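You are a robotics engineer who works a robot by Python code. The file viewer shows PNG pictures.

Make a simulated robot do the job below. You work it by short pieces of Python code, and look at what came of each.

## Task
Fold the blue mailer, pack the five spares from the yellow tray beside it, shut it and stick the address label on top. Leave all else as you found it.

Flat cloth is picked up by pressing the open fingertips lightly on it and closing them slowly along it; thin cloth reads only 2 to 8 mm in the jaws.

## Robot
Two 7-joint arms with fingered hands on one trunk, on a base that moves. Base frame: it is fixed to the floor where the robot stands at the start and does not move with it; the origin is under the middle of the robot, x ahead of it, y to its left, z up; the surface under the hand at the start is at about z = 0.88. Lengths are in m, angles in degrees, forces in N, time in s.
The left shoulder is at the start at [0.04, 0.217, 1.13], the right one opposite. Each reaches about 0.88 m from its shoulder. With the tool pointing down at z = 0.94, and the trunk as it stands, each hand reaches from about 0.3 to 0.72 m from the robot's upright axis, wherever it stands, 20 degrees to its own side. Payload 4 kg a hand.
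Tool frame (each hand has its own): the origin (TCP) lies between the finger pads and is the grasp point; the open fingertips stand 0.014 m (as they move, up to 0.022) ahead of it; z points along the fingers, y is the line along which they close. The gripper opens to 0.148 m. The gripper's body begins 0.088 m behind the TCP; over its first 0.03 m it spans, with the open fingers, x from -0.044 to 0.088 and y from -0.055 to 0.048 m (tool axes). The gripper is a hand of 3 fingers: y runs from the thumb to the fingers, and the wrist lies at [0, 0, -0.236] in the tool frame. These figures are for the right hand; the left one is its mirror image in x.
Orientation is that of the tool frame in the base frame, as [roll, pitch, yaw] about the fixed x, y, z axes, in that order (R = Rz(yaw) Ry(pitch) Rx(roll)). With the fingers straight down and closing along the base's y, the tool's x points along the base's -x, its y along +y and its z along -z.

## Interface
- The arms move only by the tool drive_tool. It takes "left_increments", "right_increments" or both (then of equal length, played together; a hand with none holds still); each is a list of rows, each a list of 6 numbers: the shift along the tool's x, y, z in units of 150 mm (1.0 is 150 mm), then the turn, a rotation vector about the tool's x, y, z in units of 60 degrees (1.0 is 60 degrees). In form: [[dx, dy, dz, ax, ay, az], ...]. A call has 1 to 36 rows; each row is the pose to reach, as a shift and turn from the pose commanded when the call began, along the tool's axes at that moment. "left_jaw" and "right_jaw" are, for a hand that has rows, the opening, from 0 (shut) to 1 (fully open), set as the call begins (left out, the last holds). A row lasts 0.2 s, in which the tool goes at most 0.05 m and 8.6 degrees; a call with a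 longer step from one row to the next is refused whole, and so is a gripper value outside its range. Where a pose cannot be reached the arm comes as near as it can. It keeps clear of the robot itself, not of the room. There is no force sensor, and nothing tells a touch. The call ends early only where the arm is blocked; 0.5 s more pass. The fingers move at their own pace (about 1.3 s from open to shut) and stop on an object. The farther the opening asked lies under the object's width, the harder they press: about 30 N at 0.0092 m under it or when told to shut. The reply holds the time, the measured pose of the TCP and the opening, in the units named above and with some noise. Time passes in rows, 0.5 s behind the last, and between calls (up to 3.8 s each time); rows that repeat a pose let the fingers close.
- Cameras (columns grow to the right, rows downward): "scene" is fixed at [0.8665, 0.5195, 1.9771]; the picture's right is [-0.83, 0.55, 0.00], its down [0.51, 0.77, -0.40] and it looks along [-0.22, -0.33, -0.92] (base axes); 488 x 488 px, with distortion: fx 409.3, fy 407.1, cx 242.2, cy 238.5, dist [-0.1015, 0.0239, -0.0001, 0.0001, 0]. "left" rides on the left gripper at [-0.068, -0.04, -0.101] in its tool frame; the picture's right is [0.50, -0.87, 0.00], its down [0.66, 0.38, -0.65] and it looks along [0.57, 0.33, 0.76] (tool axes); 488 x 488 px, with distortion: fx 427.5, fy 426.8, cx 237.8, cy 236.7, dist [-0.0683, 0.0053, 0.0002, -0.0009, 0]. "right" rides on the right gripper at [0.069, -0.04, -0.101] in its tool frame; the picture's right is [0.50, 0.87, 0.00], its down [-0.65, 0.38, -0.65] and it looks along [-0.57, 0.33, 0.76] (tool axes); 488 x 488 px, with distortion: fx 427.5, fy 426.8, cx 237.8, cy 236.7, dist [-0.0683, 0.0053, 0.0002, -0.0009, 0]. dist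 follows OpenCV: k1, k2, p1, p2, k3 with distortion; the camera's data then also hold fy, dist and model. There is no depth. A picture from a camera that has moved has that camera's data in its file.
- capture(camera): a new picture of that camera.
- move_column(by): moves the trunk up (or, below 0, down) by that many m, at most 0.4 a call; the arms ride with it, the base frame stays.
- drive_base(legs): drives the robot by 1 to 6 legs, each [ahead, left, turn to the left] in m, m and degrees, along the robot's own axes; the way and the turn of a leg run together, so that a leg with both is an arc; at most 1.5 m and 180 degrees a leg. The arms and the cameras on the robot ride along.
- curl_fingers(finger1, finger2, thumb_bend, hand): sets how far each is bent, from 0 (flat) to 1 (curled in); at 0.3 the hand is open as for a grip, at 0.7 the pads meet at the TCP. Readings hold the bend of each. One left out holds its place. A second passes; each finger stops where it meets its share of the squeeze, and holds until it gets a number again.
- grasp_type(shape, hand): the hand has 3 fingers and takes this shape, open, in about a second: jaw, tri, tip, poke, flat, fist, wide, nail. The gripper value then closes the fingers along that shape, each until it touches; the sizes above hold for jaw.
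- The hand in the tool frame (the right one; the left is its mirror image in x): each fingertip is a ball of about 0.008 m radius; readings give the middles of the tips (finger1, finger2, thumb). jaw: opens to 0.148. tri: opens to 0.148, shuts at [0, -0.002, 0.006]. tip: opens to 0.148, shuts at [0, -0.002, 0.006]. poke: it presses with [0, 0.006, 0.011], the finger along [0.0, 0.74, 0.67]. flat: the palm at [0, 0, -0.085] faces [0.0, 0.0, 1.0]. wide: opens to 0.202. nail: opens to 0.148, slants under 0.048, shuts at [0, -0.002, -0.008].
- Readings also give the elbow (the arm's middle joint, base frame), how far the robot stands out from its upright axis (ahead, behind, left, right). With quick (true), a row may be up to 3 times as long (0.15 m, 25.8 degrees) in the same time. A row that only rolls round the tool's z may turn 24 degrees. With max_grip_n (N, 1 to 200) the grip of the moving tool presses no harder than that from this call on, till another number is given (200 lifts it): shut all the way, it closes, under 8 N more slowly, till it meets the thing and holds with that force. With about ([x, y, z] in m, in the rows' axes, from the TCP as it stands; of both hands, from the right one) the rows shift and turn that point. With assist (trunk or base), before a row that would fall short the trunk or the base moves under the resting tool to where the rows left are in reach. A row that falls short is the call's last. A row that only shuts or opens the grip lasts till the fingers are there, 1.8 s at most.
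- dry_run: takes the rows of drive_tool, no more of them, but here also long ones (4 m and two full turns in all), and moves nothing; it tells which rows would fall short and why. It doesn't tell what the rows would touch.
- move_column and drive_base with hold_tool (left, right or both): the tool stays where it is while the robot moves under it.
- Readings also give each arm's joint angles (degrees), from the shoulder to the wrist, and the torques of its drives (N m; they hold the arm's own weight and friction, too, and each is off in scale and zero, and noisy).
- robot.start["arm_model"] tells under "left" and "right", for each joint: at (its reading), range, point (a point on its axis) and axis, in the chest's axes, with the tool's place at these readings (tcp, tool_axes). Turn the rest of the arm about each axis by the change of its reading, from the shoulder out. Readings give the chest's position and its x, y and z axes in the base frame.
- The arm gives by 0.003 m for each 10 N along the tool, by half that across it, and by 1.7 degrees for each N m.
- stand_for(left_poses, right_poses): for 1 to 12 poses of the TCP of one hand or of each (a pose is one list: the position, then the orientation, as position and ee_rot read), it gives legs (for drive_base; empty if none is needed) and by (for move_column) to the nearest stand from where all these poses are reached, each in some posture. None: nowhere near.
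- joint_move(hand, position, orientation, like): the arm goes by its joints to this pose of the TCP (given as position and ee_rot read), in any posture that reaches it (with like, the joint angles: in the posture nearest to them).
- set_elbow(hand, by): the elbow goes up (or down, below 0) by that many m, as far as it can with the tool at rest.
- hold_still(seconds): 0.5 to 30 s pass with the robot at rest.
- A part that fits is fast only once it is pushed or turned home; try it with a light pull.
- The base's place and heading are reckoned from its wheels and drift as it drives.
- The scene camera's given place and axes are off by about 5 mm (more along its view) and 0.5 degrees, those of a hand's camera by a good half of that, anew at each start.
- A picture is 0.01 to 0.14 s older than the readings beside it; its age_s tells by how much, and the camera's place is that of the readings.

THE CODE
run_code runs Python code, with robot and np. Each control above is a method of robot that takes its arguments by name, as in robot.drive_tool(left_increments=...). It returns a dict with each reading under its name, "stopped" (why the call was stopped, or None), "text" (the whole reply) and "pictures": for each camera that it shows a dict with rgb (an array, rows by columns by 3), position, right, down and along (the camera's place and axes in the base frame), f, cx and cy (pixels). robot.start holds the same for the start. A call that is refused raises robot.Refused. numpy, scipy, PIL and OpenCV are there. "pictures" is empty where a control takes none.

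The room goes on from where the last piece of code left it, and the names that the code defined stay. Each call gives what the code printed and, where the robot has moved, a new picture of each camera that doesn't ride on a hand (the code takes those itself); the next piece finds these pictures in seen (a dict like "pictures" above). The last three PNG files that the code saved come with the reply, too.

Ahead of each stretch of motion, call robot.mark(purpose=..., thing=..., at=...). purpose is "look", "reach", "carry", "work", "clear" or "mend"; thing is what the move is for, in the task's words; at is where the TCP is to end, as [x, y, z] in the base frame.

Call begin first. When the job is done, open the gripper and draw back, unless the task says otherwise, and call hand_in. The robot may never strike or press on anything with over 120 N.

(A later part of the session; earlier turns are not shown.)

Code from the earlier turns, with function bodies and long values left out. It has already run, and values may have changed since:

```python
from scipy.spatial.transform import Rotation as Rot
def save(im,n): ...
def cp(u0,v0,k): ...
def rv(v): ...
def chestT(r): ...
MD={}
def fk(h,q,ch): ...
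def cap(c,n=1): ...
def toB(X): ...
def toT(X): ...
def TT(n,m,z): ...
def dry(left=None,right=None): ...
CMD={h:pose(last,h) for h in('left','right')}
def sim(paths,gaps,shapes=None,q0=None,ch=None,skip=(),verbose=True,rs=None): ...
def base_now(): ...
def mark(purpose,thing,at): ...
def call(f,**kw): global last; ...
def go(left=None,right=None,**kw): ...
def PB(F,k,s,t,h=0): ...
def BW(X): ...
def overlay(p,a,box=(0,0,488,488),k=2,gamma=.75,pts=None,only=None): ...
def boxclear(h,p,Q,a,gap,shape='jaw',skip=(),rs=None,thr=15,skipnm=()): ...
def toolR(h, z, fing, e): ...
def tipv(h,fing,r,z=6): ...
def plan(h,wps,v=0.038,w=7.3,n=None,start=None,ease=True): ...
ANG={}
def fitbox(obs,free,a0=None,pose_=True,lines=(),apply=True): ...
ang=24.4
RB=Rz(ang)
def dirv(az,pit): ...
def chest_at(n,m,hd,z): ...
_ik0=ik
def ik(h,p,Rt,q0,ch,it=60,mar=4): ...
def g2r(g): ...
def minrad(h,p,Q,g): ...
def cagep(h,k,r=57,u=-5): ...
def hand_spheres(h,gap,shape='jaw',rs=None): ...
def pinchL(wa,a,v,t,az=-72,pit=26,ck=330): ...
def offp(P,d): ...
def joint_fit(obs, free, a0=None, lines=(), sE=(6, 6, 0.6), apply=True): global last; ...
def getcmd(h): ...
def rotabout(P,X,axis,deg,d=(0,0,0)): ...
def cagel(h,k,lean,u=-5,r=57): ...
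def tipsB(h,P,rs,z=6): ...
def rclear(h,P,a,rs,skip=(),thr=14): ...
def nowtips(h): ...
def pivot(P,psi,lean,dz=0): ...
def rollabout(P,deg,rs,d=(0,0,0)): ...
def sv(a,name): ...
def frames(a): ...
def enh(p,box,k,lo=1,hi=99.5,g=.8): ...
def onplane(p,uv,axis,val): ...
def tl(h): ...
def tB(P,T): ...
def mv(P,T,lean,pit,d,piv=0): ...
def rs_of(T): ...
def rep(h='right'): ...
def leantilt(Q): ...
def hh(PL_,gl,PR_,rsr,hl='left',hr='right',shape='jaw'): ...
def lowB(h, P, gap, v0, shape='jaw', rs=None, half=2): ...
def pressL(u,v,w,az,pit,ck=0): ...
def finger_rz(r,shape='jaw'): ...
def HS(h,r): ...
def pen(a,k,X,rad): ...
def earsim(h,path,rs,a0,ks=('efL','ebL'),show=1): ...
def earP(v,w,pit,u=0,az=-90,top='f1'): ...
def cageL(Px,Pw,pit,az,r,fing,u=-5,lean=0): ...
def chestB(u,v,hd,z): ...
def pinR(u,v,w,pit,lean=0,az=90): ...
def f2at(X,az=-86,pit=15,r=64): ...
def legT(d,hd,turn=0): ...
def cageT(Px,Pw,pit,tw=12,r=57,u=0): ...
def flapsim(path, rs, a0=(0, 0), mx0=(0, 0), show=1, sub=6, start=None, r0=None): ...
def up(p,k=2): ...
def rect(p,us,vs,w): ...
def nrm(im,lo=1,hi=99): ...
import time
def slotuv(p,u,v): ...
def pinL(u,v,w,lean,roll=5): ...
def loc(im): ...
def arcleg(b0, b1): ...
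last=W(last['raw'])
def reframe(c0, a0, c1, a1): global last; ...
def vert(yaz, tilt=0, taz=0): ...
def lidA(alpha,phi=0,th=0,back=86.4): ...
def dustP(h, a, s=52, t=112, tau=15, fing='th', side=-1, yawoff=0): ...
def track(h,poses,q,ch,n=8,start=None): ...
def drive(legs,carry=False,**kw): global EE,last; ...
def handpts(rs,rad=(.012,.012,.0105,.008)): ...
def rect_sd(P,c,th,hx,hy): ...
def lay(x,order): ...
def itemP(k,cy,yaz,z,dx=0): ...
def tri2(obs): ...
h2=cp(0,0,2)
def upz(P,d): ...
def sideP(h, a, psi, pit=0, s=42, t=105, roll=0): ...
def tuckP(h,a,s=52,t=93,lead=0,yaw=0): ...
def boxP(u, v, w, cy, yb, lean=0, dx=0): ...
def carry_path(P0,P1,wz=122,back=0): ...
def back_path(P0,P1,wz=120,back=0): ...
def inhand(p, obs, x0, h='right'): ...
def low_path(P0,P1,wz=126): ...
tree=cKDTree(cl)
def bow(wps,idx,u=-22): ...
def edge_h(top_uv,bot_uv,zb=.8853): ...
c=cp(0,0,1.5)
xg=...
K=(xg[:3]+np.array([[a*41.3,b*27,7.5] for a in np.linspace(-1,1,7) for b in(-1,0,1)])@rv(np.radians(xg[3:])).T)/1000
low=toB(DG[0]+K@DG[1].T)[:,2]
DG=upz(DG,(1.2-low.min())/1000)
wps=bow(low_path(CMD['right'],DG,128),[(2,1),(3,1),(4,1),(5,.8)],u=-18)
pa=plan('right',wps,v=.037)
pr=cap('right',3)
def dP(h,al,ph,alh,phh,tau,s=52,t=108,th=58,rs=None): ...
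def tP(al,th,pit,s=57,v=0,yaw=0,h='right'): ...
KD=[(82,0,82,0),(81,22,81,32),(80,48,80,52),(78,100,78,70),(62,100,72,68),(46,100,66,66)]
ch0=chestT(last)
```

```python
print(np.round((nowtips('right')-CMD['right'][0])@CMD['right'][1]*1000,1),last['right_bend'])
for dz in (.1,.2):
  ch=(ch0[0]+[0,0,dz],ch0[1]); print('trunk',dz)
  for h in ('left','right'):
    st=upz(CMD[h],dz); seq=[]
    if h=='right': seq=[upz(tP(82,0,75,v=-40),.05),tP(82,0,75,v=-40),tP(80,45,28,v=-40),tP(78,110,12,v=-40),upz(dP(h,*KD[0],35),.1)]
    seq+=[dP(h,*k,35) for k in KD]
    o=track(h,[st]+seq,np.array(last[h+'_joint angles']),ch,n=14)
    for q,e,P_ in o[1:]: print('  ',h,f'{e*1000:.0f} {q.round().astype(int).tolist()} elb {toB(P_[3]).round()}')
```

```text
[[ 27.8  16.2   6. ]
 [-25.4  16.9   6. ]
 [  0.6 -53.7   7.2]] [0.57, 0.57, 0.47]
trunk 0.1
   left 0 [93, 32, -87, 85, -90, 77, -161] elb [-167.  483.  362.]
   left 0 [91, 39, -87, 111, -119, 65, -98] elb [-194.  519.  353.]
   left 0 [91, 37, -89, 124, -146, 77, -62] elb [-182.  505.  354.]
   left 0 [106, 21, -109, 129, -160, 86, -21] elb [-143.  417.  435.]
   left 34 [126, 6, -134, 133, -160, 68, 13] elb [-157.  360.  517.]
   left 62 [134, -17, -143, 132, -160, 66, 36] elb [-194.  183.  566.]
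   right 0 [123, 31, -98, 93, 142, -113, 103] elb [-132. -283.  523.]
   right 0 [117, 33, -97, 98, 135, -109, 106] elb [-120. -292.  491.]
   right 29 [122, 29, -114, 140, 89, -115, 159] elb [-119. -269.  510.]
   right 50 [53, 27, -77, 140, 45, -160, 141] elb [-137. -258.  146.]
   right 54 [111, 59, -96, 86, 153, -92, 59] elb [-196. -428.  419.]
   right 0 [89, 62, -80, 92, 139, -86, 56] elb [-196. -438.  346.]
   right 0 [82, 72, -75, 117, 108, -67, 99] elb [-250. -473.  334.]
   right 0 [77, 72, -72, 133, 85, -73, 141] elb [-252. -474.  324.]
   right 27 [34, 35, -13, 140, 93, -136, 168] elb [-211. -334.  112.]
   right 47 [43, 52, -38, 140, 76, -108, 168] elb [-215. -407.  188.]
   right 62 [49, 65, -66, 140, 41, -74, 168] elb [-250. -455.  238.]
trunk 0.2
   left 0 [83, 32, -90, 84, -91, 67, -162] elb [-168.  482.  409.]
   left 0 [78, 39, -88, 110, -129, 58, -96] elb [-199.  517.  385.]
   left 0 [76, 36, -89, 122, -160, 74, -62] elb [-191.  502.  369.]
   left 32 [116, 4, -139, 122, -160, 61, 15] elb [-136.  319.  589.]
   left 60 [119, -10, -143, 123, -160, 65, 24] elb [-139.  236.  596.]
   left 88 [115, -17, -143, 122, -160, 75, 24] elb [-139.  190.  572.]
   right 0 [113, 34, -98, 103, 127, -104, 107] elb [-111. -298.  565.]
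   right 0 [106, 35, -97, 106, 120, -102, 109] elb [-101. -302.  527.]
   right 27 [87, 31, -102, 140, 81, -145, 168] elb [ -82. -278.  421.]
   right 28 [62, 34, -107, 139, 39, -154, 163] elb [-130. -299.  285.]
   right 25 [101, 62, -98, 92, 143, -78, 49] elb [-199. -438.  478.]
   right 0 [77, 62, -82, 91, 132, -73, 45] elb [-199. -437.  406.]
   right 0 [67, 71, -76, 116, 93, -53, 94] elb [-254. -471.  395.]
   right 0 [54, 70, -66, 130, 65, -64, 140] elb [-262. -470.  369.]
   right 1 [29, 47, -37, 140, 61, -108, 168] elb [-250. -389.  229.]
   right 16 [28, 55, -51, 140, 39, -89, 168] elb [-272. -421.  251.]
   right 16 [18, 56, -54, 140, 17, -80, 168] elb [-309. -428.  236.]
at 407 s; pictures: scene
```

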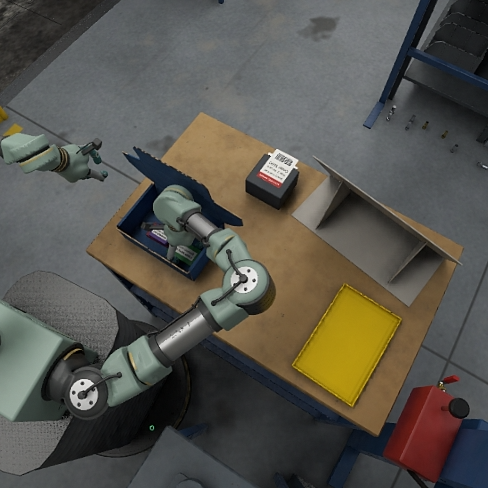

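```python
def dP(h,al,ph,alh,phh,tau,s=52,t=108,fi='th'):
    k='dustL' if h=='left' else 'dustR'; o,e1,e2,n=frames(lidA(alh,phh))[k]
    z=-e2*np.cos(np.radians(tau))-e1*np.sin(np.radians(tau)); Q=toolR(h,z,fi,n)
    return BW(PB(frames(lidA(al,ph)),k,s,t,-.8))-Q@[0,-.002 if fi=='th' else 0,.006],Q
def tP(al,th,pit,s=57,v=0,yaw=0,h='right',fi='th'):
    z=dirv(yaw,pit); Q=toolR(h,z,fi,dirv(yaw,pit+90))
    return BW(PB(frames(lidA(al,0,th)),'tuck',s,v,-.8))-Q@[0,-.002 if fi=='th' else 0,.006],Q
def chB(u,v,hd,z):
    b=toT(BW([u,v,0])); return chest_at(b[0],b[1],ang-24.4+hd,z)
b=base_now(); print(toB(TT(b[0],b[1],0)).round(),b[2]-(ang-24.4))
def marg(h,q): r=MD[h]['rng']; return np.minimum(q-r[:,0],r[:,1]-q).min()
def solve0(h,P,ch,br,q7s=(-120,0,120)):
    best=None
    for q7 in q7s:
        q0=np.array([85,45,-85,90,-100*br,90*br,q7],float); q,e,P_=ik(h,*P,q0,ch,it=80)
        for i in range(6): q,e,P_=ik(h,*P,q,ch)
        if np.sign(q[5])==br and (best is None or e<best[1]-1e-4): best=(q,e)
    return best
KD=[(82,0,82,0),(80,48,80,52),(78,100,78,64),(46,100,68,62)]
t0=time.time()
for ub,vb in ((-560,30),(-600,30)):
  for zc in (1.2,1.32):
    ch=chB(ub,vb,3,zc)
    for h,br in (('left',1),('right',-1)):
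      for fi in ('th','f1','f2'):
        seq=[dP(h,*k,35,fi=fi) for k in KD]; s0=solve0(h,seq[0],ch,br)
        if s0 is None: print(ub,zc,h,fi,'none'); continue
        o=track(h,seq,s0[0],ch,n=6)
        print(ub,zc,h[0],fi,' '.join(f'{e*1000:.0f}{q[3:].round().astype(int).tolist()}' for q,e,P_ in (o[0],o[2],o[3])),'ez',toB(o[3][2][3])[2].round())
print(time.time()-t0)
for h in ('left','right'):
  for fi in ('th','f1','f2'): print(h,fi,[boxclear(h,*dP(h,*k,35,fi=fi),lidA(k[0],k[1],58),.003,rs=(8,8,9),thr=15,skip=('dustL','dustR')) for k in KD])
```

```text
[-487.   61. -882.] 6.350455087424166
-560 1.2 l th 0[62, -140, 122, 168] 216[112, -160, 95, 168] 207[121, -160, 92, 168] ez -19.0
-560 1.2 l f1 0[63, -95, 92, 61] 8[117, -160, 99, 168] 52[124, -160, 86, 168] ez 228.0
-560 1.2 l f2 0[63, -95, 92, -59] 0[118, -154, 87, 65] 38[127, -160, 69, 95] ez 412.0
-560 1.2 r th 0[68, 142, -96, 54] 0[125, 80, -93, 168] 0[138, 58, -98, 166] ez 177.0
-560 1.2 r f1 0[68, 141, -97, -65] 0[125, 78, -86, 50] 0[138, 52, -88, 57] ez 252.0
-560 1.2 r f2 0[68, 130, -130, -165] 0[125, 85, -112, -74] 0[138, 60, -102, -77] ez 148.0
-560 1.32 l th 0[63, -138, 109, 168] 171[105, -160, 85, 168] 162[111, -160, 81, 168] ez 94.0
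-560 1.32 l f1 0[64, -96, 81, 60] 31[111, -160, 83, 168] 72[114, -160, 64, 168] ez 279.0
-560 1.32 l f2 0[64, -96, 81, -60] 12[114, -160, 58, 102] 79[116, -160, 64, 67] ez 361.0
-560 1.32 r th 0[68, 132, -85, 44] 0[122, 59, -84, 163] 0[128, 32, -79, 158] ez 232.0
-560 1.32 r f1 0[69, 132, -85, -76] 0[122, 58, -82, 45] 0[128, 30, -77, 48] ez 269.0
-560 1.32 r f2 0[69, 112, -147, -168] 0[122, 64, -118, -103] 0[128, 40, -89, -114] ez 122.0
-600 1.2 l th 0[42, -94, 97, 167] 225[10, -160, 108, 168] 248[10, -160, 95, 168] ez 282.0
-600 1.2 l f1 0[43, -93, 96, 48] 0[109, -159, 94, 168] 42[117, -160, 81, 168] ez 231.0
-600 1.2 l f2 0[43, -93, 96, -72] 0[109, -150, 81, 61] 28[119, -160, 65, 91] ez 392.0
-600 1.2 r th 0[50, 142, -104, 49] 0[116, 78, -83, 161] 0[129, 54, -85, 166] ez 225.0
-600 1.2 r f1 0[51, 141, -103, -70] 0[116, 78, -83, 42] 0[129, 53, -82, 49] ez 244.0
-600 1.2 r f2 0[51, 118, -143, -168] 0[116, 83, -118, -85] 0[129, 61, -103, -91] ez 109.0
-600 1.32 l th 0[43, -94, 86, 166] 170[95, -160, 80, 168] 161[103, -160, 77, 168] ez 102.0
-600 1.32 l f1 0[44, -94, 86, 47] 20[103, -160, 79, 168] 61[107, -160, 62, 168] ez 283.0
-600 1.32 l f2 0[44, -94, 86, -73] 0[106, -160, 65, 81] 59[107, -160, 52, 83] ez 410.0
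-600 1.32 r th 0[51, 133, -92, 38] 0[113, 60, -79, 156] 0[121, 35, -74, 153] ez 237.0
-600 1.32 r f1 0[52, 133, -92, -81] 0[114, 59, -78, 38] 0[121, 32, -72, 42] ez 267.0
-600 1.32 r f2 0[52, 137, -88, 156] 58[117, 160, 53, 133] 46[121, 159, 66, 120] ez 456.0
23.830918312072754
left th ['', '', 'tuck:9f1', 'lid:12f1 tuck:6th']
left f1 ['', '', 'tuck:8f2', 'lid:12f2 tuck:5f2']
left f2 ['', '', 'tuck:8th', 'lid:11th tuck:5th']
right th ['', '', 'tuck:9f1', 'lid:12f1 tuck:6th']
right f1 ['', '', 'tuck:8f2', 'lid:12f2 tuck:5f2']
right f2 ['', '', 'tuck:8th', 'lid:11th tuck:5th']
at 407 s; pictures: none, as the robot has not moved
```

```python
def swivel(h,P,ch,br):
    # all postures of one wrist branch, by the elbow's place
    m=MD[h]; out=[]; q=np.array([85,30,-85,110,-140*br,85*br,0.]); rng0=m['rng'].copy(); m['rng']=np.array([[-400,400.]]*7); m['rng'][3]=[2,170]
    try:
        for i in range(3): q,e,P_=_ik0(h,*P,q,ch,80,0)
        qs=q.copy()
        for sg in (1,-1):
            q=qs.copy(); prev=None
            for k in range(22):
                x,Rc,P_,A_=fk(h,q,ch); J=np.vstack([np.cross(A_,x-P_).T,.25*A_.T]); nv=np.linalg.svd(J)[2][-1]
                if prev is None: nv=nv*np.sign(nv[2])*sg
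                elif nv@prev<0: nv=-nv
                prev=nv; q,e,P_=_ik0(h,*P,q+nv*8,ch,20,0); out.append((sg*(k+1),q.copy(),toB(P_[3])))
    finally: m['rng']=rng0
    return sorted(out,key=lambda o:o[0])
ch=chB(-565,20,3,1.2)
for k,q,el in swivel('left',dP('left',*KD[3],35),ch,1)[::3]: print(k,q.round().astype(int).tolist(),el.round())
for vb in (40,0,-30):
 for zc in (1.13,1.2):
  ch=chB(-565,vb,3,zc)
  for alh,phh,tau in ((68,62,35),(68,50,35),(72,45,30),(75,40,25)):
    P=dP('left',46,100,alh,phh,tau); sw=swivel('left',P,ch,1); ok=[(q[4],el[2]) for k,q,el in sw if -125<q[2]<-60]
    z=RB.T@P[1][:,2]; print(vb,zc,(alh,phh,tau),'p%.0f y%.0f'%(np.degrees(np.arcsin(-z[2])),np.degrees(np.arctan2(z[1],z[0]))),'q5 %.0f..%.0f'%(ok[0][0],ok[-1][0]),boxclear('left',*P,lidA(46,100,58),.003,rs=(8,8,9),thr=8) if vb==0 and zc==1.2 else '')
```

```text
-22 [133, -34, -189, 130, -220, 72, 92] [-284.   48.  505.]
-19 [134, -22, -179, 130, -213, 66, 77] [-266.  112.  532.]
-16 [133, -11, -170, 130, -204, 63, 60] [-250.  180.  540.]
-13 [130, 0, -161, 130, -196, 62, 43] [-238.  245.  532.]
-10 [125, 10, -152, 130, -189, 63, 25] [-229.  306.  507.]
-7 [119, 20, -141, 130, -183, 67, 8] [-225.  359.  470.]
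-4 [111, 27, -130, 130, -180, 71, -9] [-225.  400.  422.]
-1 [101, 33, -117, 130, -178, 77, -24] [-228.  429.  369.]
3 [86, 37, -98, 130, -179, 86, -43] [-237.  447.  295.]
6 [74, 37, -83, 130, -181, 93, -56] [-246.  447.  240.]
9 [63, 34, -69, 130, -184, 100, -70] [-258.  436.  187.]
12 [53, 30, -56, 130, -189, 107, -84] [-271.  413.  136.]
15 [44, 24, -44, 130, -195, 114, -100] [-287.  378.   90.]
18 [38, 15, -34, 130, -203, 120, -115] [-303.  332.   53.]
21 [32, 6, -24, 130, -211, 126, -132] [-319.  277.   27.]
40 1.13 (68, 62, 35) p35 y-19 q5 -165..-181 
40 1.13 (68, 50, 35) p37 y-27 q5 -158..-167 
40 1.13 (72, 45, 30) p46 y-30 q5 -135..-157 
40 1.13 (75, 40, 25) p54 y-33 q5 -114..-151 
40 1.2 (68, 62, 35) p35 y-19 q5 -178..-190 
40 1.2 (68, 50, 35) p37 y-27 q5 -173..-175 
40 1.2 (72, 45, 30) p46 y-30 q5 -150..-165 
40 1.2 (75, 40, 25) p54 y-33 q5 -129..-158 
0 1.13 (68, 62, 35) p35 y-19 q5 -165..-174 
0 1.13 (68, 50, 35) p37 y-27 q5 -156..-160 
0 1.13 (72, 45, 30) p46 y-30 q5 -132..-150 
0 1.13 (75, 40, 25) p54 y-33 q5 -112..-144 
0 1.2 (68, 62, 35) p35 y-19 q5 -178..-183 tuck:6th dustL:-7f1
0 1.2 (68, 50, 35) p37 y-27 q5 -171..-169 lid:7f1 tuck:4f1 dustL:-8f1
0 1.2 (72, 45, 30) p46 y-30 q5 -149..-158 lid:-1f1 tuck:-0th dustL:-9f1
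0 1.2 (75, 40, 25) p54 y-33 q5 -128..-151 lid:-7f1 tuck:-7th dustL:-7f1
-30 1.13 (68, 62, 35) p35 y-19 q5 -164..-170 
-30 1.13 (68, 50, 35) p37 y-27 q5 -154..-156 
-30 1.13 (72, 45, 30) p46 y-30 q5 -129..-147 
-30 1.13 (75, 40, 25) p54 y-33 q5 -110..-142 
-30 1.2 (68, 62, 35) p35 y-19 q5 -178..-178 
-30 1.2 (68, 50, 35) p37 y-27 q5 -169..-164 
-30 1.2 (72, 45, 30) p46 y-30 q5 -146..-154 
-30 1.2 (75, 40, 25) p54 y-33 q5 -125..-146
at 407 s; pictures: none, as the robot has not moved
```

```python
def tP(al,th,alh,thh,gam=30,s=57,v=-65,h='right',fi='th'):
    o,e1,e2,n=frames(lidA(alh,0,thh))['tuck']; sg=1 if h=='right' else -1
    z=-e1*np.cos(np.radians(gam))+sg*e2*np.sin(np.radians(gam)); Q=toolR(h,z,fi,n)
    return BW(PB(frames(lidA(al,0,th)),'tuck',s,v,-.8))-Q@[0,-.002 if fi=='th' else 0,.006],Q
def vP(al,th,el,yaw=0,s=45,r=42,v=-30,h='right',fi='th',back=86.4):
    # single finger on the tuck's outer face; el: pitch of the hand
    z=dirv(yaw,el); Q=toolR(h,z,fi,dirv(0,el+90)); X=PB(frames(lidA(al,90,th,back)),'tuck',s,v,-9.6)
    return BW(X)-Q@tipv(h,fi,r),Q
fmt=lambda o: ' '.join(f'{e*1000:.0f}{q.round().astype(int).tolist()}e{toB(P_[3])[2]:.0f}' for q,e,P_ in o)
for zc in (1.13,1.18):
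    ch=chB(-565,58,4,zc); print('zc',zc)
    for gam in (15,30,45):
        seq=[upz(tP(82,0,75,0,gam),.035),tP(82,0,80,0,gam),tP(80,45,80,50,gam),tP(78,112,78,72,gam)]
        s0=solve0('right',seq[0],ch,-1,q7s=(100,)); print(' T8',gam,fmt(track('right',seq,s0[0],ch,n=6)))
    KD=[(82,0,82,0),(80,45,80,48),(78,100,78,56),(57,100,73,52),(43,100,68,52)]
    for h,br,q7 in (('left',1,-150),('right',-1,50)):
        seq=[dP(h,*k,35,s=55,t=104) for k in KD]; s0=solve0(h,seq[0],ch,br,q7s=(q7,)); print(' D',h,fmt(track(h,seq,s0[0],ch,n=6)))
    seq=[vP(50,58,95),vP(42,100,75),vP(20,100,55),vP(0,90,45)]; s0=solve0('right',seq[0],ch,-1,q7s=(100,)); print(' V',fmt(track('right',seq,s0[0],ch,n=6)))
print([boxclear('right',*dP('right',*k,35,s=55,t=104),lidA(k[0],k[1],58),.003,rs=(8,8,9),thr=15) for k in KD])
print([boxclear('right',*tP(*k,30),lidA(k[0],0,k[1]),.003,rs=(8,8,9),thr=15) for k in ((82,0,80,0),(80,45,80,50),(78,112,78,72))])
```

```text
zc 1.13
 T8 15 0[116, 25, -79, 58, 145, -124, 84]e406 0[113, 25, -80, 57, 147, -126, 85]e389 0[98, 48, -71, 127, 84, -97, 104]e298 3[74, 51, -76, 140, 31, -93, 109]e189
 T8 30 0[110, 31, -70, 61, 145, -117, 78]e370 0[106, 31, -69, 60, 147, -119, 79]e351 0[82, 53, -53, 124, 86, -81, 80]e236 0[51, 55, -46, 136, 36, -61, 75]e124
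 T8 45 0[102, 35, -60, 62, 147, -110, 70]e329 0[97, 35, -58, 62, 148, -112, 73]e306 0[68, 52, -36, 116, 98, -71, 54]e181 0[37, 49, -23, 126, 70, -47, 30]e70
 D left 28[99, 27, -81, 65, -93, 89, -168]e306 0[99, 35, -83, 104, -124, 75, -85]e304 0[102, 29, -88, 111, -137, 79, -63]e320 0[99, 32, -92, 121, -148, 76, -56]e303 2[108, 30, -111, 127, -160, 68, -35]e344
 D right 0[95, 43, -70, 59, 148, -111, 59]e285 0[93, 60, -74, 109, 106, -79, 123]e270 0[94, 56, -77, 120, 94, -83, 150]e274 0[86, 60, -74, 130, 82, -79, 149]e243 0[76, 62, -71, 136, 69, -78, 152]e211
 V 0[114, 21, -97, 71, 160, -128, 100]e388 0[111, 29, -93, 99, 130, -110, 109]e365 0[107, 33, -97, 125, 101, -106, 131]e340 0[99, 32, -103, 134, 84, -113, 146]e294
zc 1.18
 T8 15 0[111, 29, -79, 68, 139, -117, 84]e425 0[108, 29, -80, 66, 141, -118, 84]e408 0[92, 49, -73, 130, 75, -95, 106]e317 0[65, 51, -76, 139, 20, -90, 108]e198
 T8 30 0[104, 35, -70, 70, 140, -109, 76]e388 0[101, 34, -69, 68, 142, -111, 77]e369 0[76, 55, -55, 127, 77, -75, 80]e259 0[44, 55, -48, 134, 24, -54, 76]e148
 T8 45 0[96, 39, -61, 70, 143, -102, 67]e346 0[92, 38, -58, 68, 144, -105, 69]e324 0[61, 54, -38, 119, 92, -63, 51]e208 0[31, 50, -25, 124, 64, -38, 25]e102
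 D left 24[93, 27, -79, 68, -97, 87, -168]e322 0[91, 36, -81, 106, -131, 74, -84]e312 0[94, 29, -87, 113, -146, 80, -62]e325 0[91, 32, -92, 122, -157, 77, -56]e308 22[99, 32, -107, 124, -160, 69, -43]e343
 D right 0[89, 45, -70, 63, 143, -105, 55]e306 0[86, 61, -74, 111, 98, -74, 123]e294 0[85, 56, -75, 122, 85, -80, 150]e288 0[75, 60, -71, 131, 73, -77, 149]e256 0[64, 61, -67, 135, 60, -76, 150]e220
 V 0[108, 23, -96, 76, 152, -122, 100]e406 0[105, 30, -93, 102, 123, -107, 110]e383 0[100, 33, -99, 126, 94, -106, 133]e350 0[89, 32, -103, 133, 76, -116, 146]e288
['dustR:-2f2tip', 'dustR:-3f2tip', 'tuck:10f1 dustR:-8f1', 'tuck:6f1 dustR:-8f1', 'lid:8f1 tuck:6f1 dustR:-9f1 topR:15f2']
['tuck:-3f1tip', 'tuck:-3f1tip', 'tuck:-6f2tip']
at 407 s; pictures: none, as the robot has not moved
```

```python
call('curl_fingers',finger1=.545,finger2=.545,hand='right'); print(last['right_fingertips'])
p,Q=CMD['right']
pa=plan('right',[(p+RB@[.002,.002,.02],Q),(p+RB@[.001,.004,.07],Q),(p+RB@[-.012,.0,.125],Q)],v=.035)
print([boxclear('right',p_,Q_,ANG,.02,rs=(36,36,54),thr=6) for p_,Q_ in pa])
go(right=pa)
b0=base_now(); tgt=toT(BW([-566,60,0])); leg=arcleg(b0,[tgt[0],tgt[1],b0[2]-1.5]); print(leg,tgt)
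mark('reach','tuck flap of the blue mailer',tP(82,0,80,0,18)[0])
drive([leg])
ps=cap('scene',10); pr=cap('right',5); pl=cap('left',5)
save(overlay(ps,ANG,(100,125,260,290),6),'a.png'); save(np.hstack([overlay(pl,ANG,k=1.5),overlay(pr,ANG,k=1.5)]),'b.png')
```

```text
[[0.032, 0.0186, 0.0061], [-0.032, 0.0179, 0.0063], [-0.0002, -0.0513, 0.0066]]
['tuck:-1wrist', 'tuck:-6wrist', 'tuck:1wrist', '', '']
right B [-20.3 -49.6 143.2] err [-0.7  1.7  0. ] ang 0.3 gap 0.0621 q [ 120.   35. -107.  107.  146. -102.  105.] elbT [0.84 0.   1.28]
[-0.0788, 0.0069, -1.5] [ 1.28133957 -0.36014264  0.88207619]
base [   1.288    -0.3598 -174.1413]
at 411 s; pictures: scene, a.png, b.png
```

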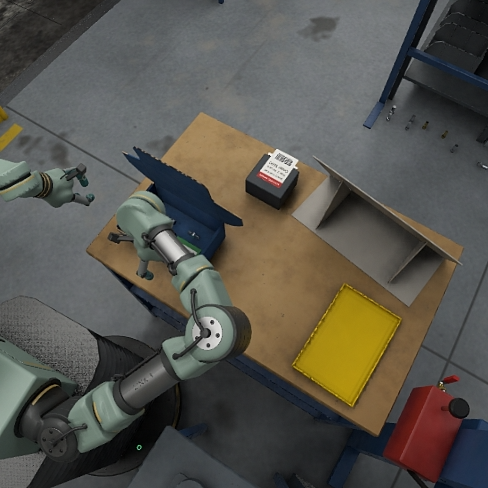

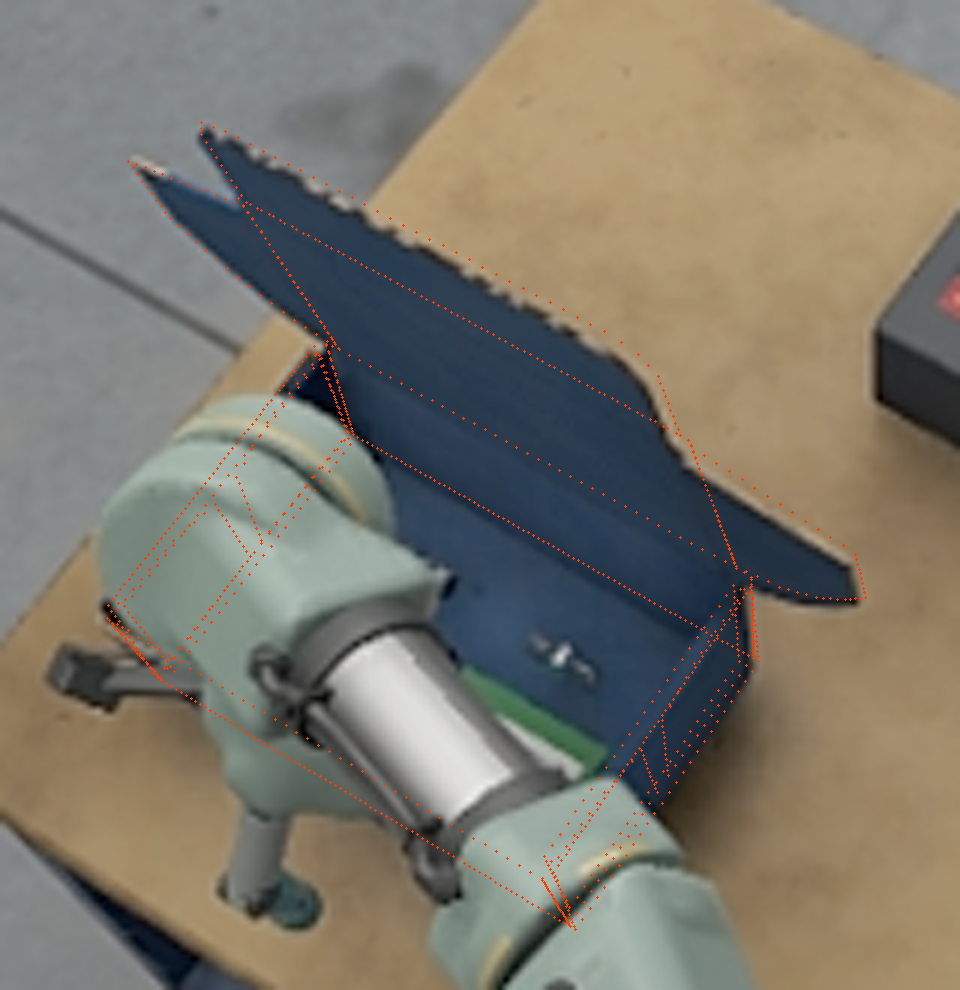

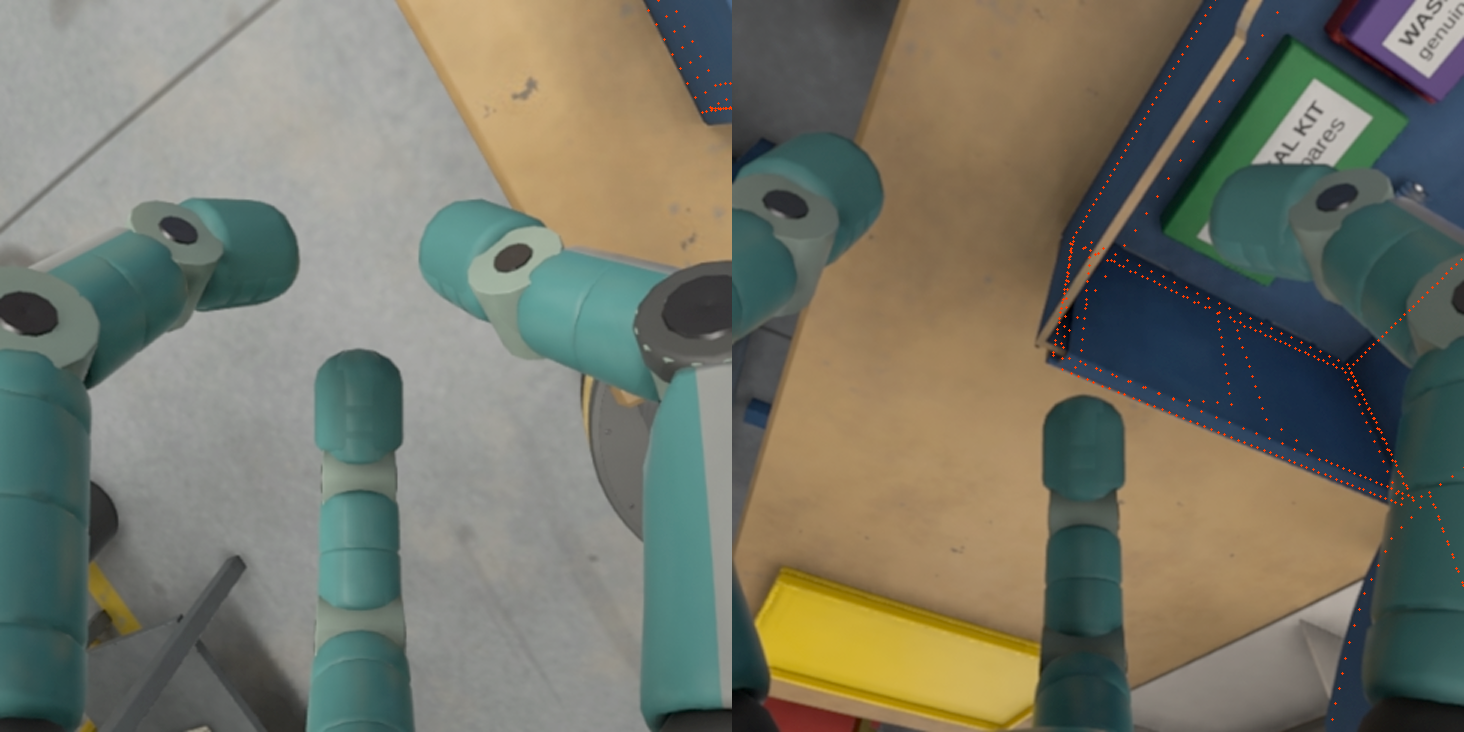

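```python
save(enh(ps,(110,135,255,290),7,g=.55),'a.png'); save(np.hstack([enh(pr,(190,0,488,350),3,g=.6),np.pad(enh(pl,(408,0,488,120),5,g=.6),((0,450),(0,0),(0,0)))]),'b.png')
```

```text
at 411 s; pictures: a.png, b.png
```

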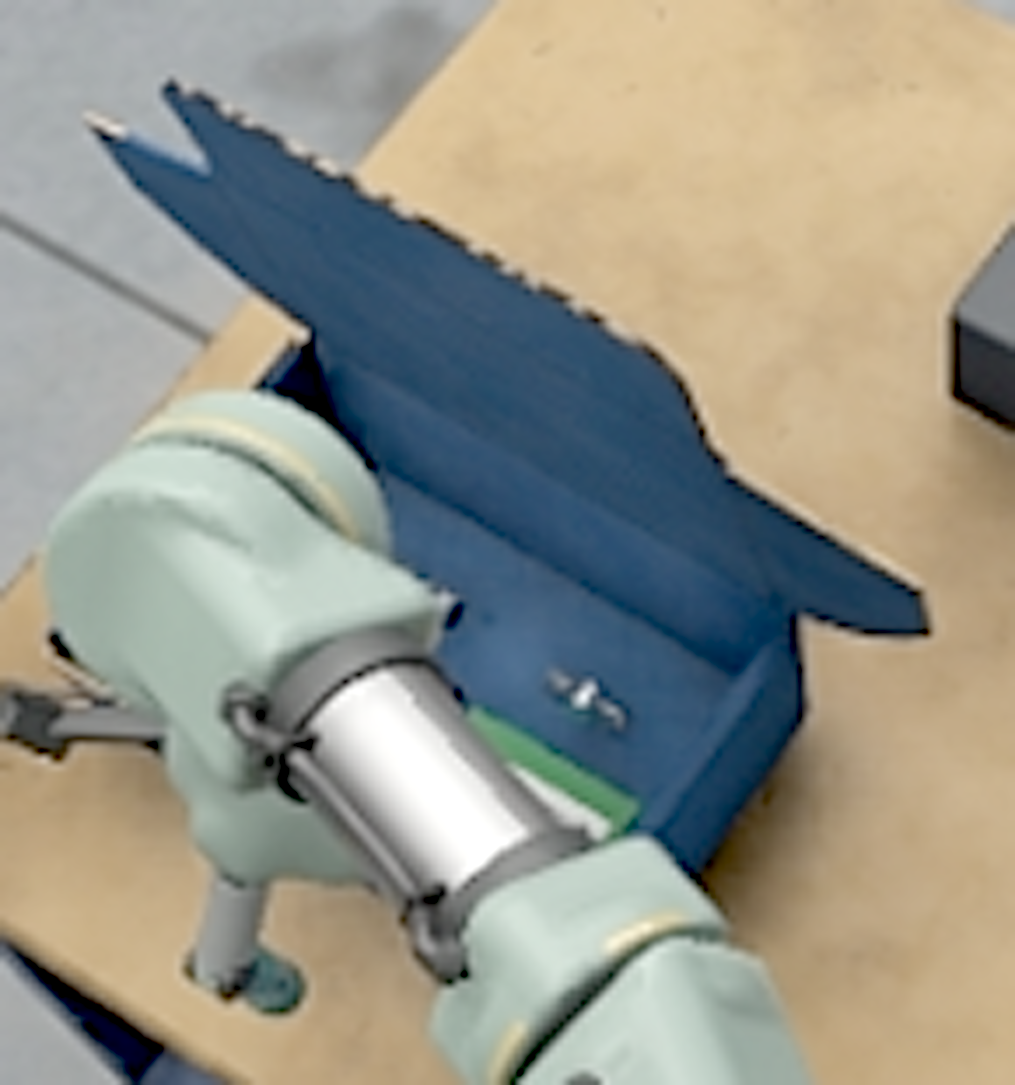

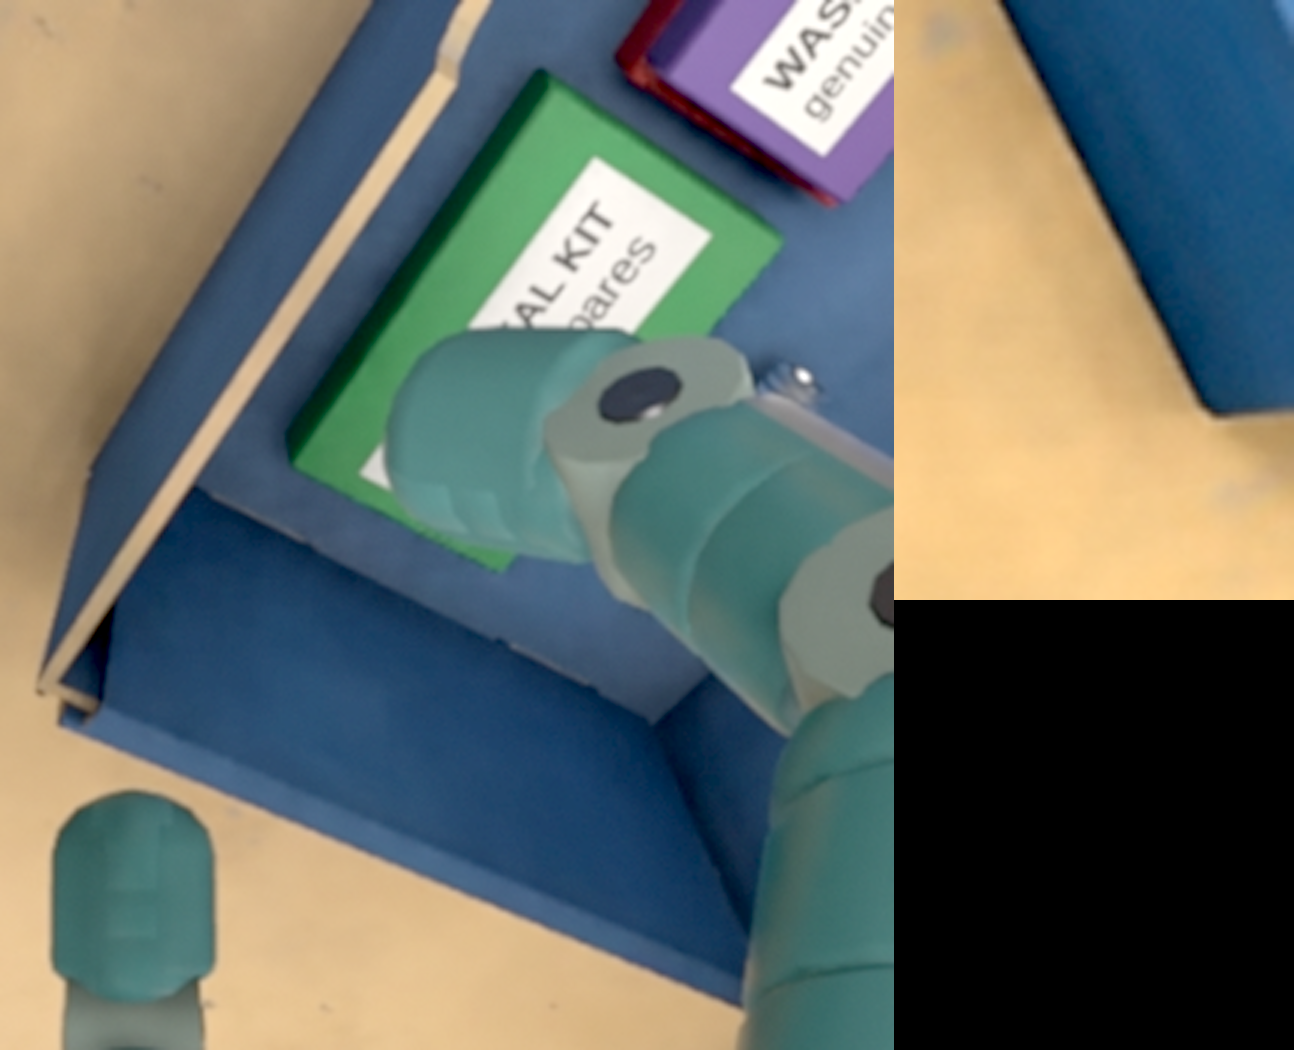

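```python
c=cp(110,135,7); c3=cp(190,0,3); c5=cp(408,0,5)
obs=[('dustL',74,122,ps,c(84,118)),('dustR',74,122,ps,c(920,592)),('dustR',74,67,ps,c(931,632)),('front',82.5,120,ps,c(50,640)),('base',80,-123.5,ps,c(805,712)),('tuck',74,98,ps,c(168,80)),
     ('base',-80.5,-122,pr,c3(90,468)),('front',82.5,-120,pr,c3(46,686)),('front',82.5,-15,pr,c3(447,80)),('base',78,-113.5,pr,c3(652,722)),('base',-80,124,pl,c5(1213-894,416))]
a=joint_fit(obs,['lid','front'],sE=(4,4,.3)); print(ANG); b=base_now(); print(toB(TT(b[0],b[1],0)).round(),b[2]-(ang-24.4))
AL0=180-ANG['back']-ANG['lid']; print(AL0)
GAM=18
T0=tP(AL0,0,AL0-4,0,GAM)
def away(P,d): return (P[0]-P[1][:,2]*d,P[1])
Hh=away(T0,.04)
mid=(BW([-55,-62,300]),Rot.from_matrix([CMD['right'][1],Hh[1]]).mean().as_matrix())
paR=plan('right',[mid,(Hh[0]+RB@[-.03,0,.003],Hh[1]),Hh],v=.04)
print([boxclear('right',p,Q,ANG,.036,thr=12) for p,Q in paR], boxclear('right',*T0,ANG,.036,thr=20))
DL0=dP('left',AL0,0,AL0,10,35,s=55,t=104); HL=away(DL0,.06)
paL=plan('left',[(BW([-20,255,235]),Rot.from_matrix([CMD['left'][1],HL[1]]).mean().as_matrix()),HL],v=.04)
print([boxclear('left',p,Q,ANG,.036,thr=15) for p,Q in paL], boxclear('left',*DL0,ANG,.036,thr=20))
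sim({'right':paR,'left':paL},{'right':.036,'left':.036})
```

```text
res [-0.6 -0.5 -0.5 -0.3 -0.   1.5  0.2  0.8  1.2 -0.3 -0.  -0.2 -0.8 -1.8
  0.5 -0.  -1.2  2.7  0.6 -2.2 -3.5 -0.4] shift [-1.9  1.5] turn -1.19 drift [2.3 0. ] -0.02 {'lid': 11.9, 'front': 87.9}
box T [ 0.7164 -0.3106  0.8821] yaw T -180.29
{'back': np.float64(86.42125785019071), 'lid': np.float64(11.900635026438843), 'ebL': 90, 'front': np.float64(87.91108581398812), 'efR': 90, 'dustR': 0, 'dustL': 0, 'ebR': 90, 'outR': 90, 'inR': 180, 'skR': -8, 'efL': 90, 'outL': 90, 'inL': 180, 'skL': 0}
[-570.   47. -882.] 6.12307950956378
81.67810712337044
['', '', '', '', '', '', '', 'tuck:11f2tip', 'tuck:11f2tip'] tuck:6f1
['', '', '', '', '', '', '', '', '', '', '', '', ''] dustL:3f2tip
right 9 rows err 0.0000 q [ 120.   30.  -85.   61.  152. -122.   83.] elb [ 0.92 -0.02  1.29] wr [ 0.72 -0.16  1.44]
left 13 rows err 0.0026 q [ 105.   29.  -83.   63.  -90.   93. -168.] elb [ 0.96 -0.76  1.22] wr [ 0.71 -0.65  1.31]
   
at 411 s; pictures: none, as the robot has not moved
```

```python
DL0=dP('left',AL0,0,AL0,13,35,s=55,t=104); HL=away(DL0,.06)
paL=plan('left',[(BW([-20,255,235]),Rot.from_matrix([CMD['left'][1],HL[1]]).mean().as_matrix()),HL],v=.04)
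paR=plan('right',[mid,(Hh[0]+RB@[-.03,0,.005],Hh[1]),Hh],n=len(paL)-1)
if dry(left=paL,right=paR):
    go(left=paL,right=paR,left_jaw=.18,right_jaw=.245,max_grip_n=25)
    ps=cap('scene',6); pr=cap('right',5); pl=cap('left',5)
    save(overlay(pr,ANG,k=2),'a.png'); save(overlay(pl,ANG,k=2),'b.png')
```

```text
DRY: ok
left B [ 63.2 203.9 240. ] err [ 7.  -0.5  1.1] ang 0.4 gap 0.0365 q [ 105.   28.  -82.   63.  -91.   93. -166.] elbT [ 0.95 -0.76  1.22]
right B [ 50.5 -80.8 337.8] err [ 2.9 -1.6  2.4] ang 0.3 gap 0.0356 q [ 124.   29.  -96.   60.  155. -114.   77.] elbT [ 0.93 -0.02  1.31]
at 414 s; pictures: scene, a.png, b.png
```

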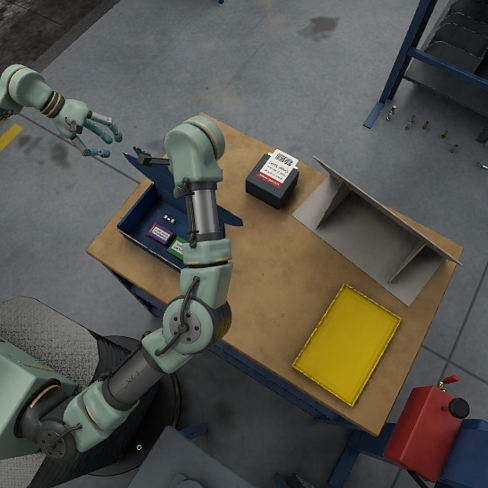

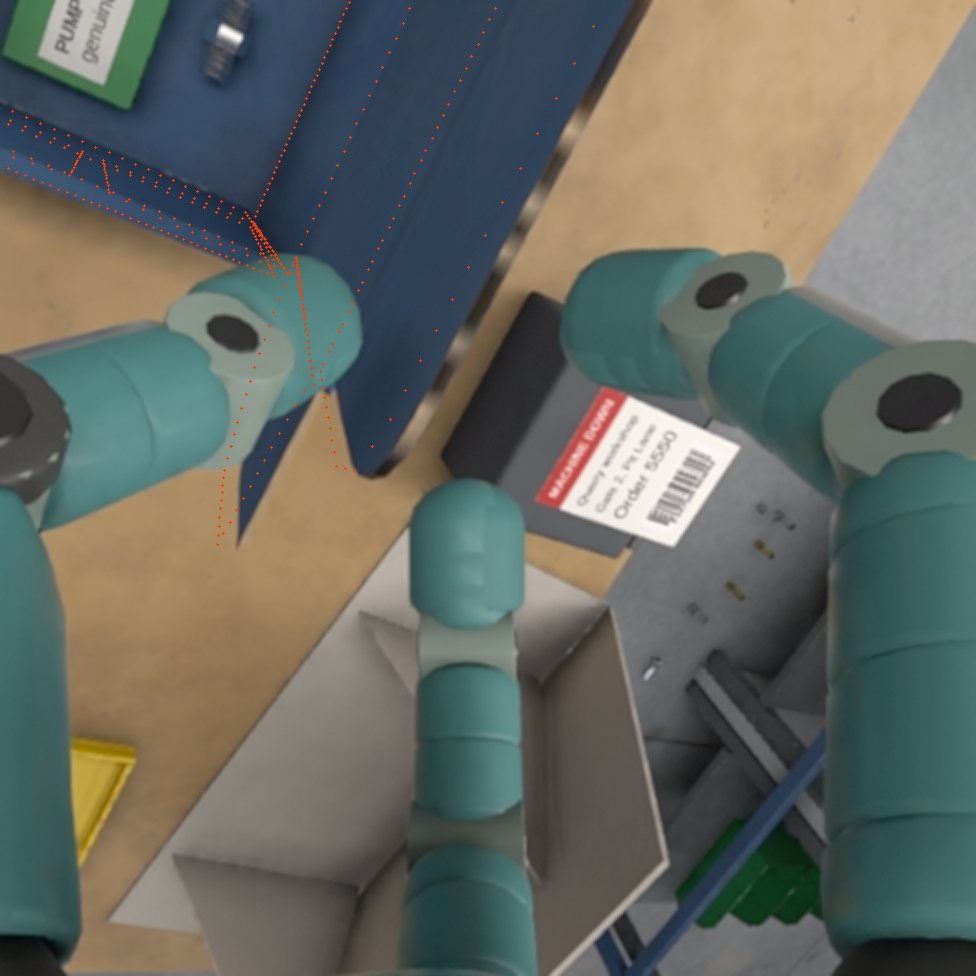

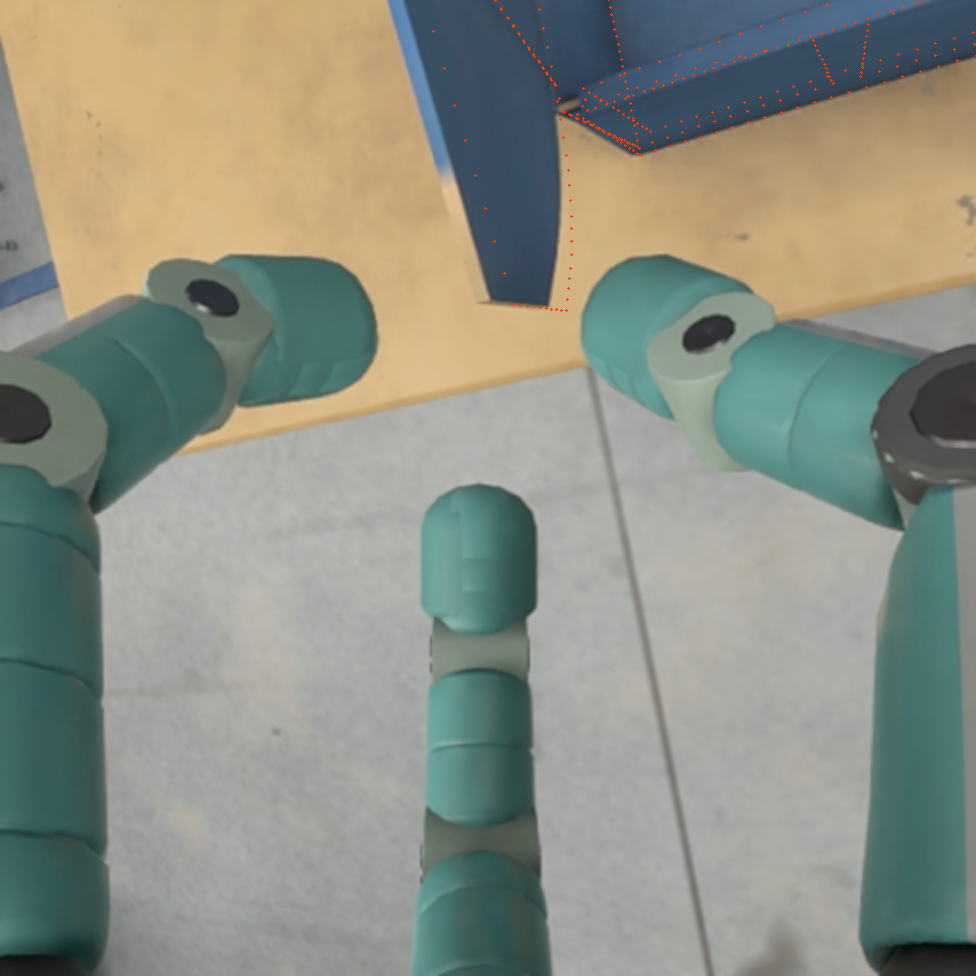

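```python
obs=[('dustL',74,122,pl,h2(484,301)),('dustL',74,67,pl,h2(550,305)),('dustR',74,122,pr,h2(238,548)),('base',80,123.5,pl,h2(637,154)),('dustL',0,2,pl,h2(558,105))]
lines=[('tuck',(77,-80),(77,80),pr,h2(*uv)) for uv in [(636,8),(560,155),(487,295),(420,420)]]
a=fitbox(obs,['lid','back'],lines=lines,pose_=False); AL0=180-ANG['back']-ANG['lid']; BK=ANG['back']; print(AL0)
def lidA(alpha,phi=0,th=0,back=None):
    back=BK if back is None else back
    a=dict(ANG); a.update(back=back,lid=180-back-alpha,dustL=phi,dustR=phi,tuck=th); return a
getcmd('left'); getcmd('right')
pr_lab=pr
T0=tP(AL0,0,AL0-2,0,GAM,s=56)
print(tipsB('right',T0,(35,35,35)),boxclear('right',*T0,ANG,.036,thr=20))
KT=[(AL0,0,AL0-2,0),(AL0-.5,12,AL0,22),(AL0-1,28,AL0,38),(AL0-2,48,AL0,54),(AL0-3,75,AL0,66),(AL0-4,112,AL0,74)]
seq=[tP(*k,GAM,s=56) for k in KT]
pa=plan('right',seq[1:],v=.016,w=5,start=T0); print(len(pa))
sim({'right':[T0]+pa},{'right':.003}); dry(right=plan('right',[T0])+pa)
print([boxclear('right',*P,lidA(k[0],0,k[1]),.003,rs=(8,8,9),thr=15) for P,k in zip(seq,KT)])
```

```text
res [ 3.6  4.1  0.5  4.4 -3.8 -0.3  1.6  1.4 -6.9 -9.1 -1.4 -0.5 -0.  -0.5] shift B [ 0.  -0.1] turn 0.03 {'lid': np.float64(13.1), 'back': np.float64(84.7)}
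82.22093580361947
left cmd-meas [-2.1  0.3 -1.6] 0.0
right cmd-meas [-0.5  1.7 -2.6] 0.0
[[ 77.3 -36.2 303.9]
 [ 80.4 -93.8 285.4]
 [ 27.1 -65.  285.7]] tuck:6f1tip
18
right 19 rows err 0.0059 q [ 87.  54. -88. 140.  33. -88. 115.] elb [0.96 0.11 1.12] wr [ 0.93 -0.17  1.12]
   
DRY: ok
['tuck:-2f1tip', 'tuck:-3f1', 'tuck:-3f1', 'tuck:-3f1tip', 'tuck:-3f2tip', 'tuck:-5f2tip']
at 414 s; pictures: scene
```

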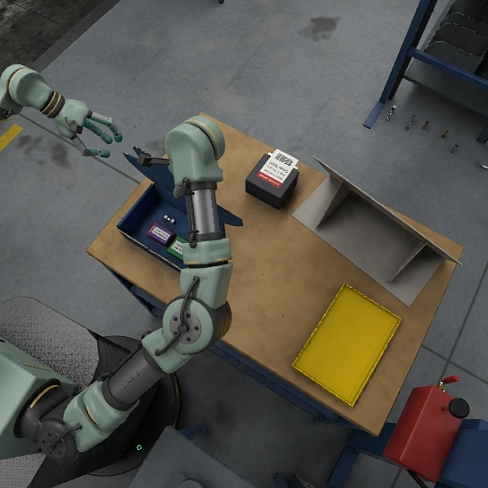

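```python
r0=last
go(right=plan('right',[T0],v=.018))
go(right=[T0]*3,right_jaw=0,max_grip_n=25); rep('right'); print(last['right_fingertips'])
pr=cap('right',3); save(overlay(pr,ANG,k=2),'a.png')
```

```text
right B [ 61.5 -68.  297.9] err [ 0.9 -1.2  0.6] ang 0.3 gap 0.0356 q [ 120.   28.  -96.   59.  154. -112.   76.] elbT [ 0.92 -0.03  1.29]
right B [ 62.4 -66.7 296.6] err [ 1.8  0.2 -0.7] ang 0.3 gap 0.0008 q [ 120.   28.  -96.   59.  154. -112.   76.] elbT [ 0.92 -0.03  1.29]
[[67.8, -60.3, 294.4], [69.0, -69.6, 291.1], [55.1, -64.6, 289.1]] [0.71, 0.71, 0.7] F [ 0.8  1.  -4.2] other [ 63.6 204.  239.9] []
[[0.0051, 0.0049, 0.0049], [-0.0048, 0.0056, 0.0053], [0.0, -0.0085, 0.0065]]
at 418 s; pictures: scene, a.png
```

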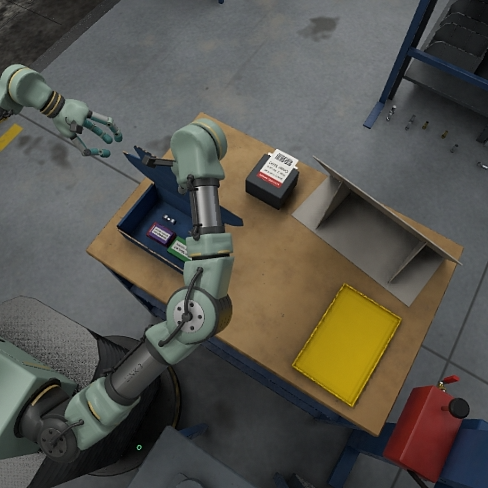

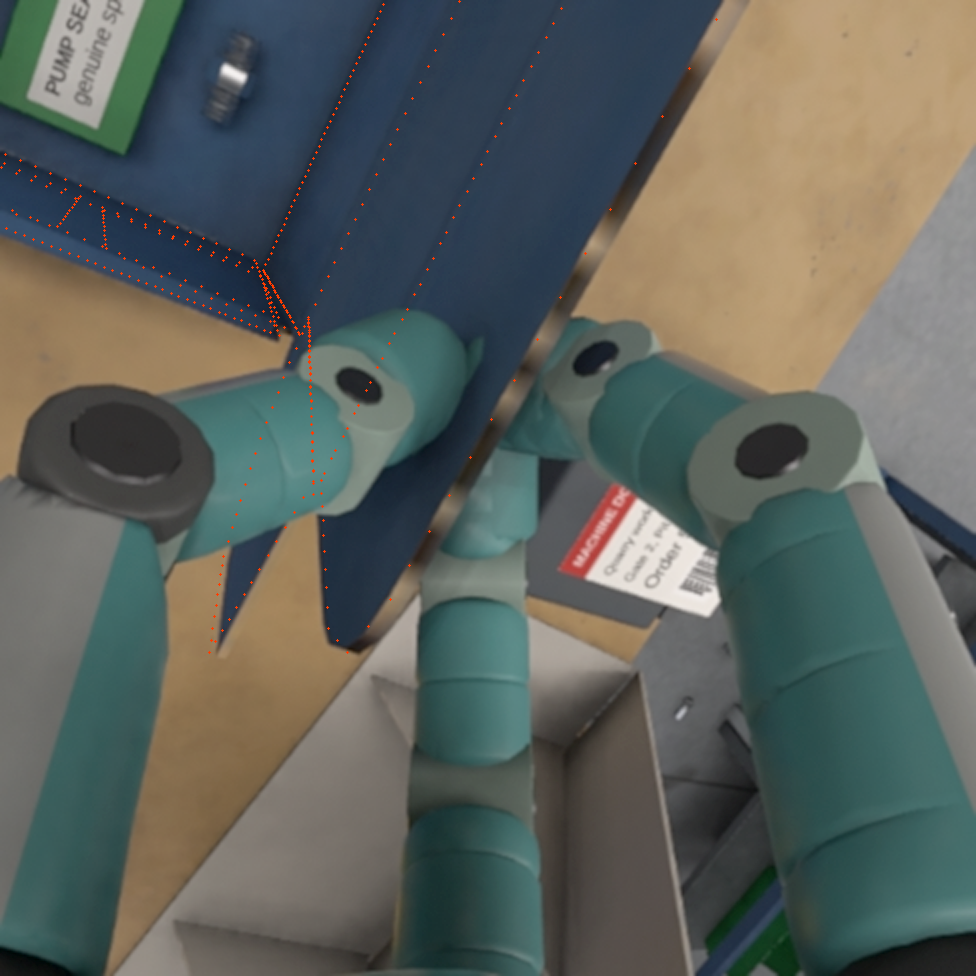

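```python
mark('work','tuck flap of the blue mailer',seq[-1][0]); r0=last
pa=plan('right',seq[1:4],v=.016,w=6)
go(right=pa,max_grip_n=22); rep('right'); print(last['right_fingertips'])
ps=cap('scene',4); pr=cap('right',3); pl=cap('left',3); a=lidA(KT[3][0],0,KT[3][1])
save(overlay(ps,a,(100,125,260,290),5),'a.png'); save(np.hstack([overlay(pl,a,k=1.5),overlay(pr,a,k=1.5)]),'b.png')
```

```text
right B [  9.3 -67.1 271.2] err [-0.7 -0.3  1.3] ang 0.5 gap 0.0012 q [113.  52. -90. 129.  77. -81. 105.] elbT [0.97 0.1  1.22]
[[14.9, -61.2, 274.6], [17.9, -71.4, 273.2], [10.2, -65.7, 263.2]] [0.7, 0.7, 0.69] F [-13.   -2.3   3.6] other [ 63.3 203.5 240. ] []
[[0.0046, 0.0056, 0.0049], [-0.0061, 0.0058, 0.0049], [-0.0001, -0.0066, 0.0048]]
at 421 s; pictures: scene, a.png, b.png
```

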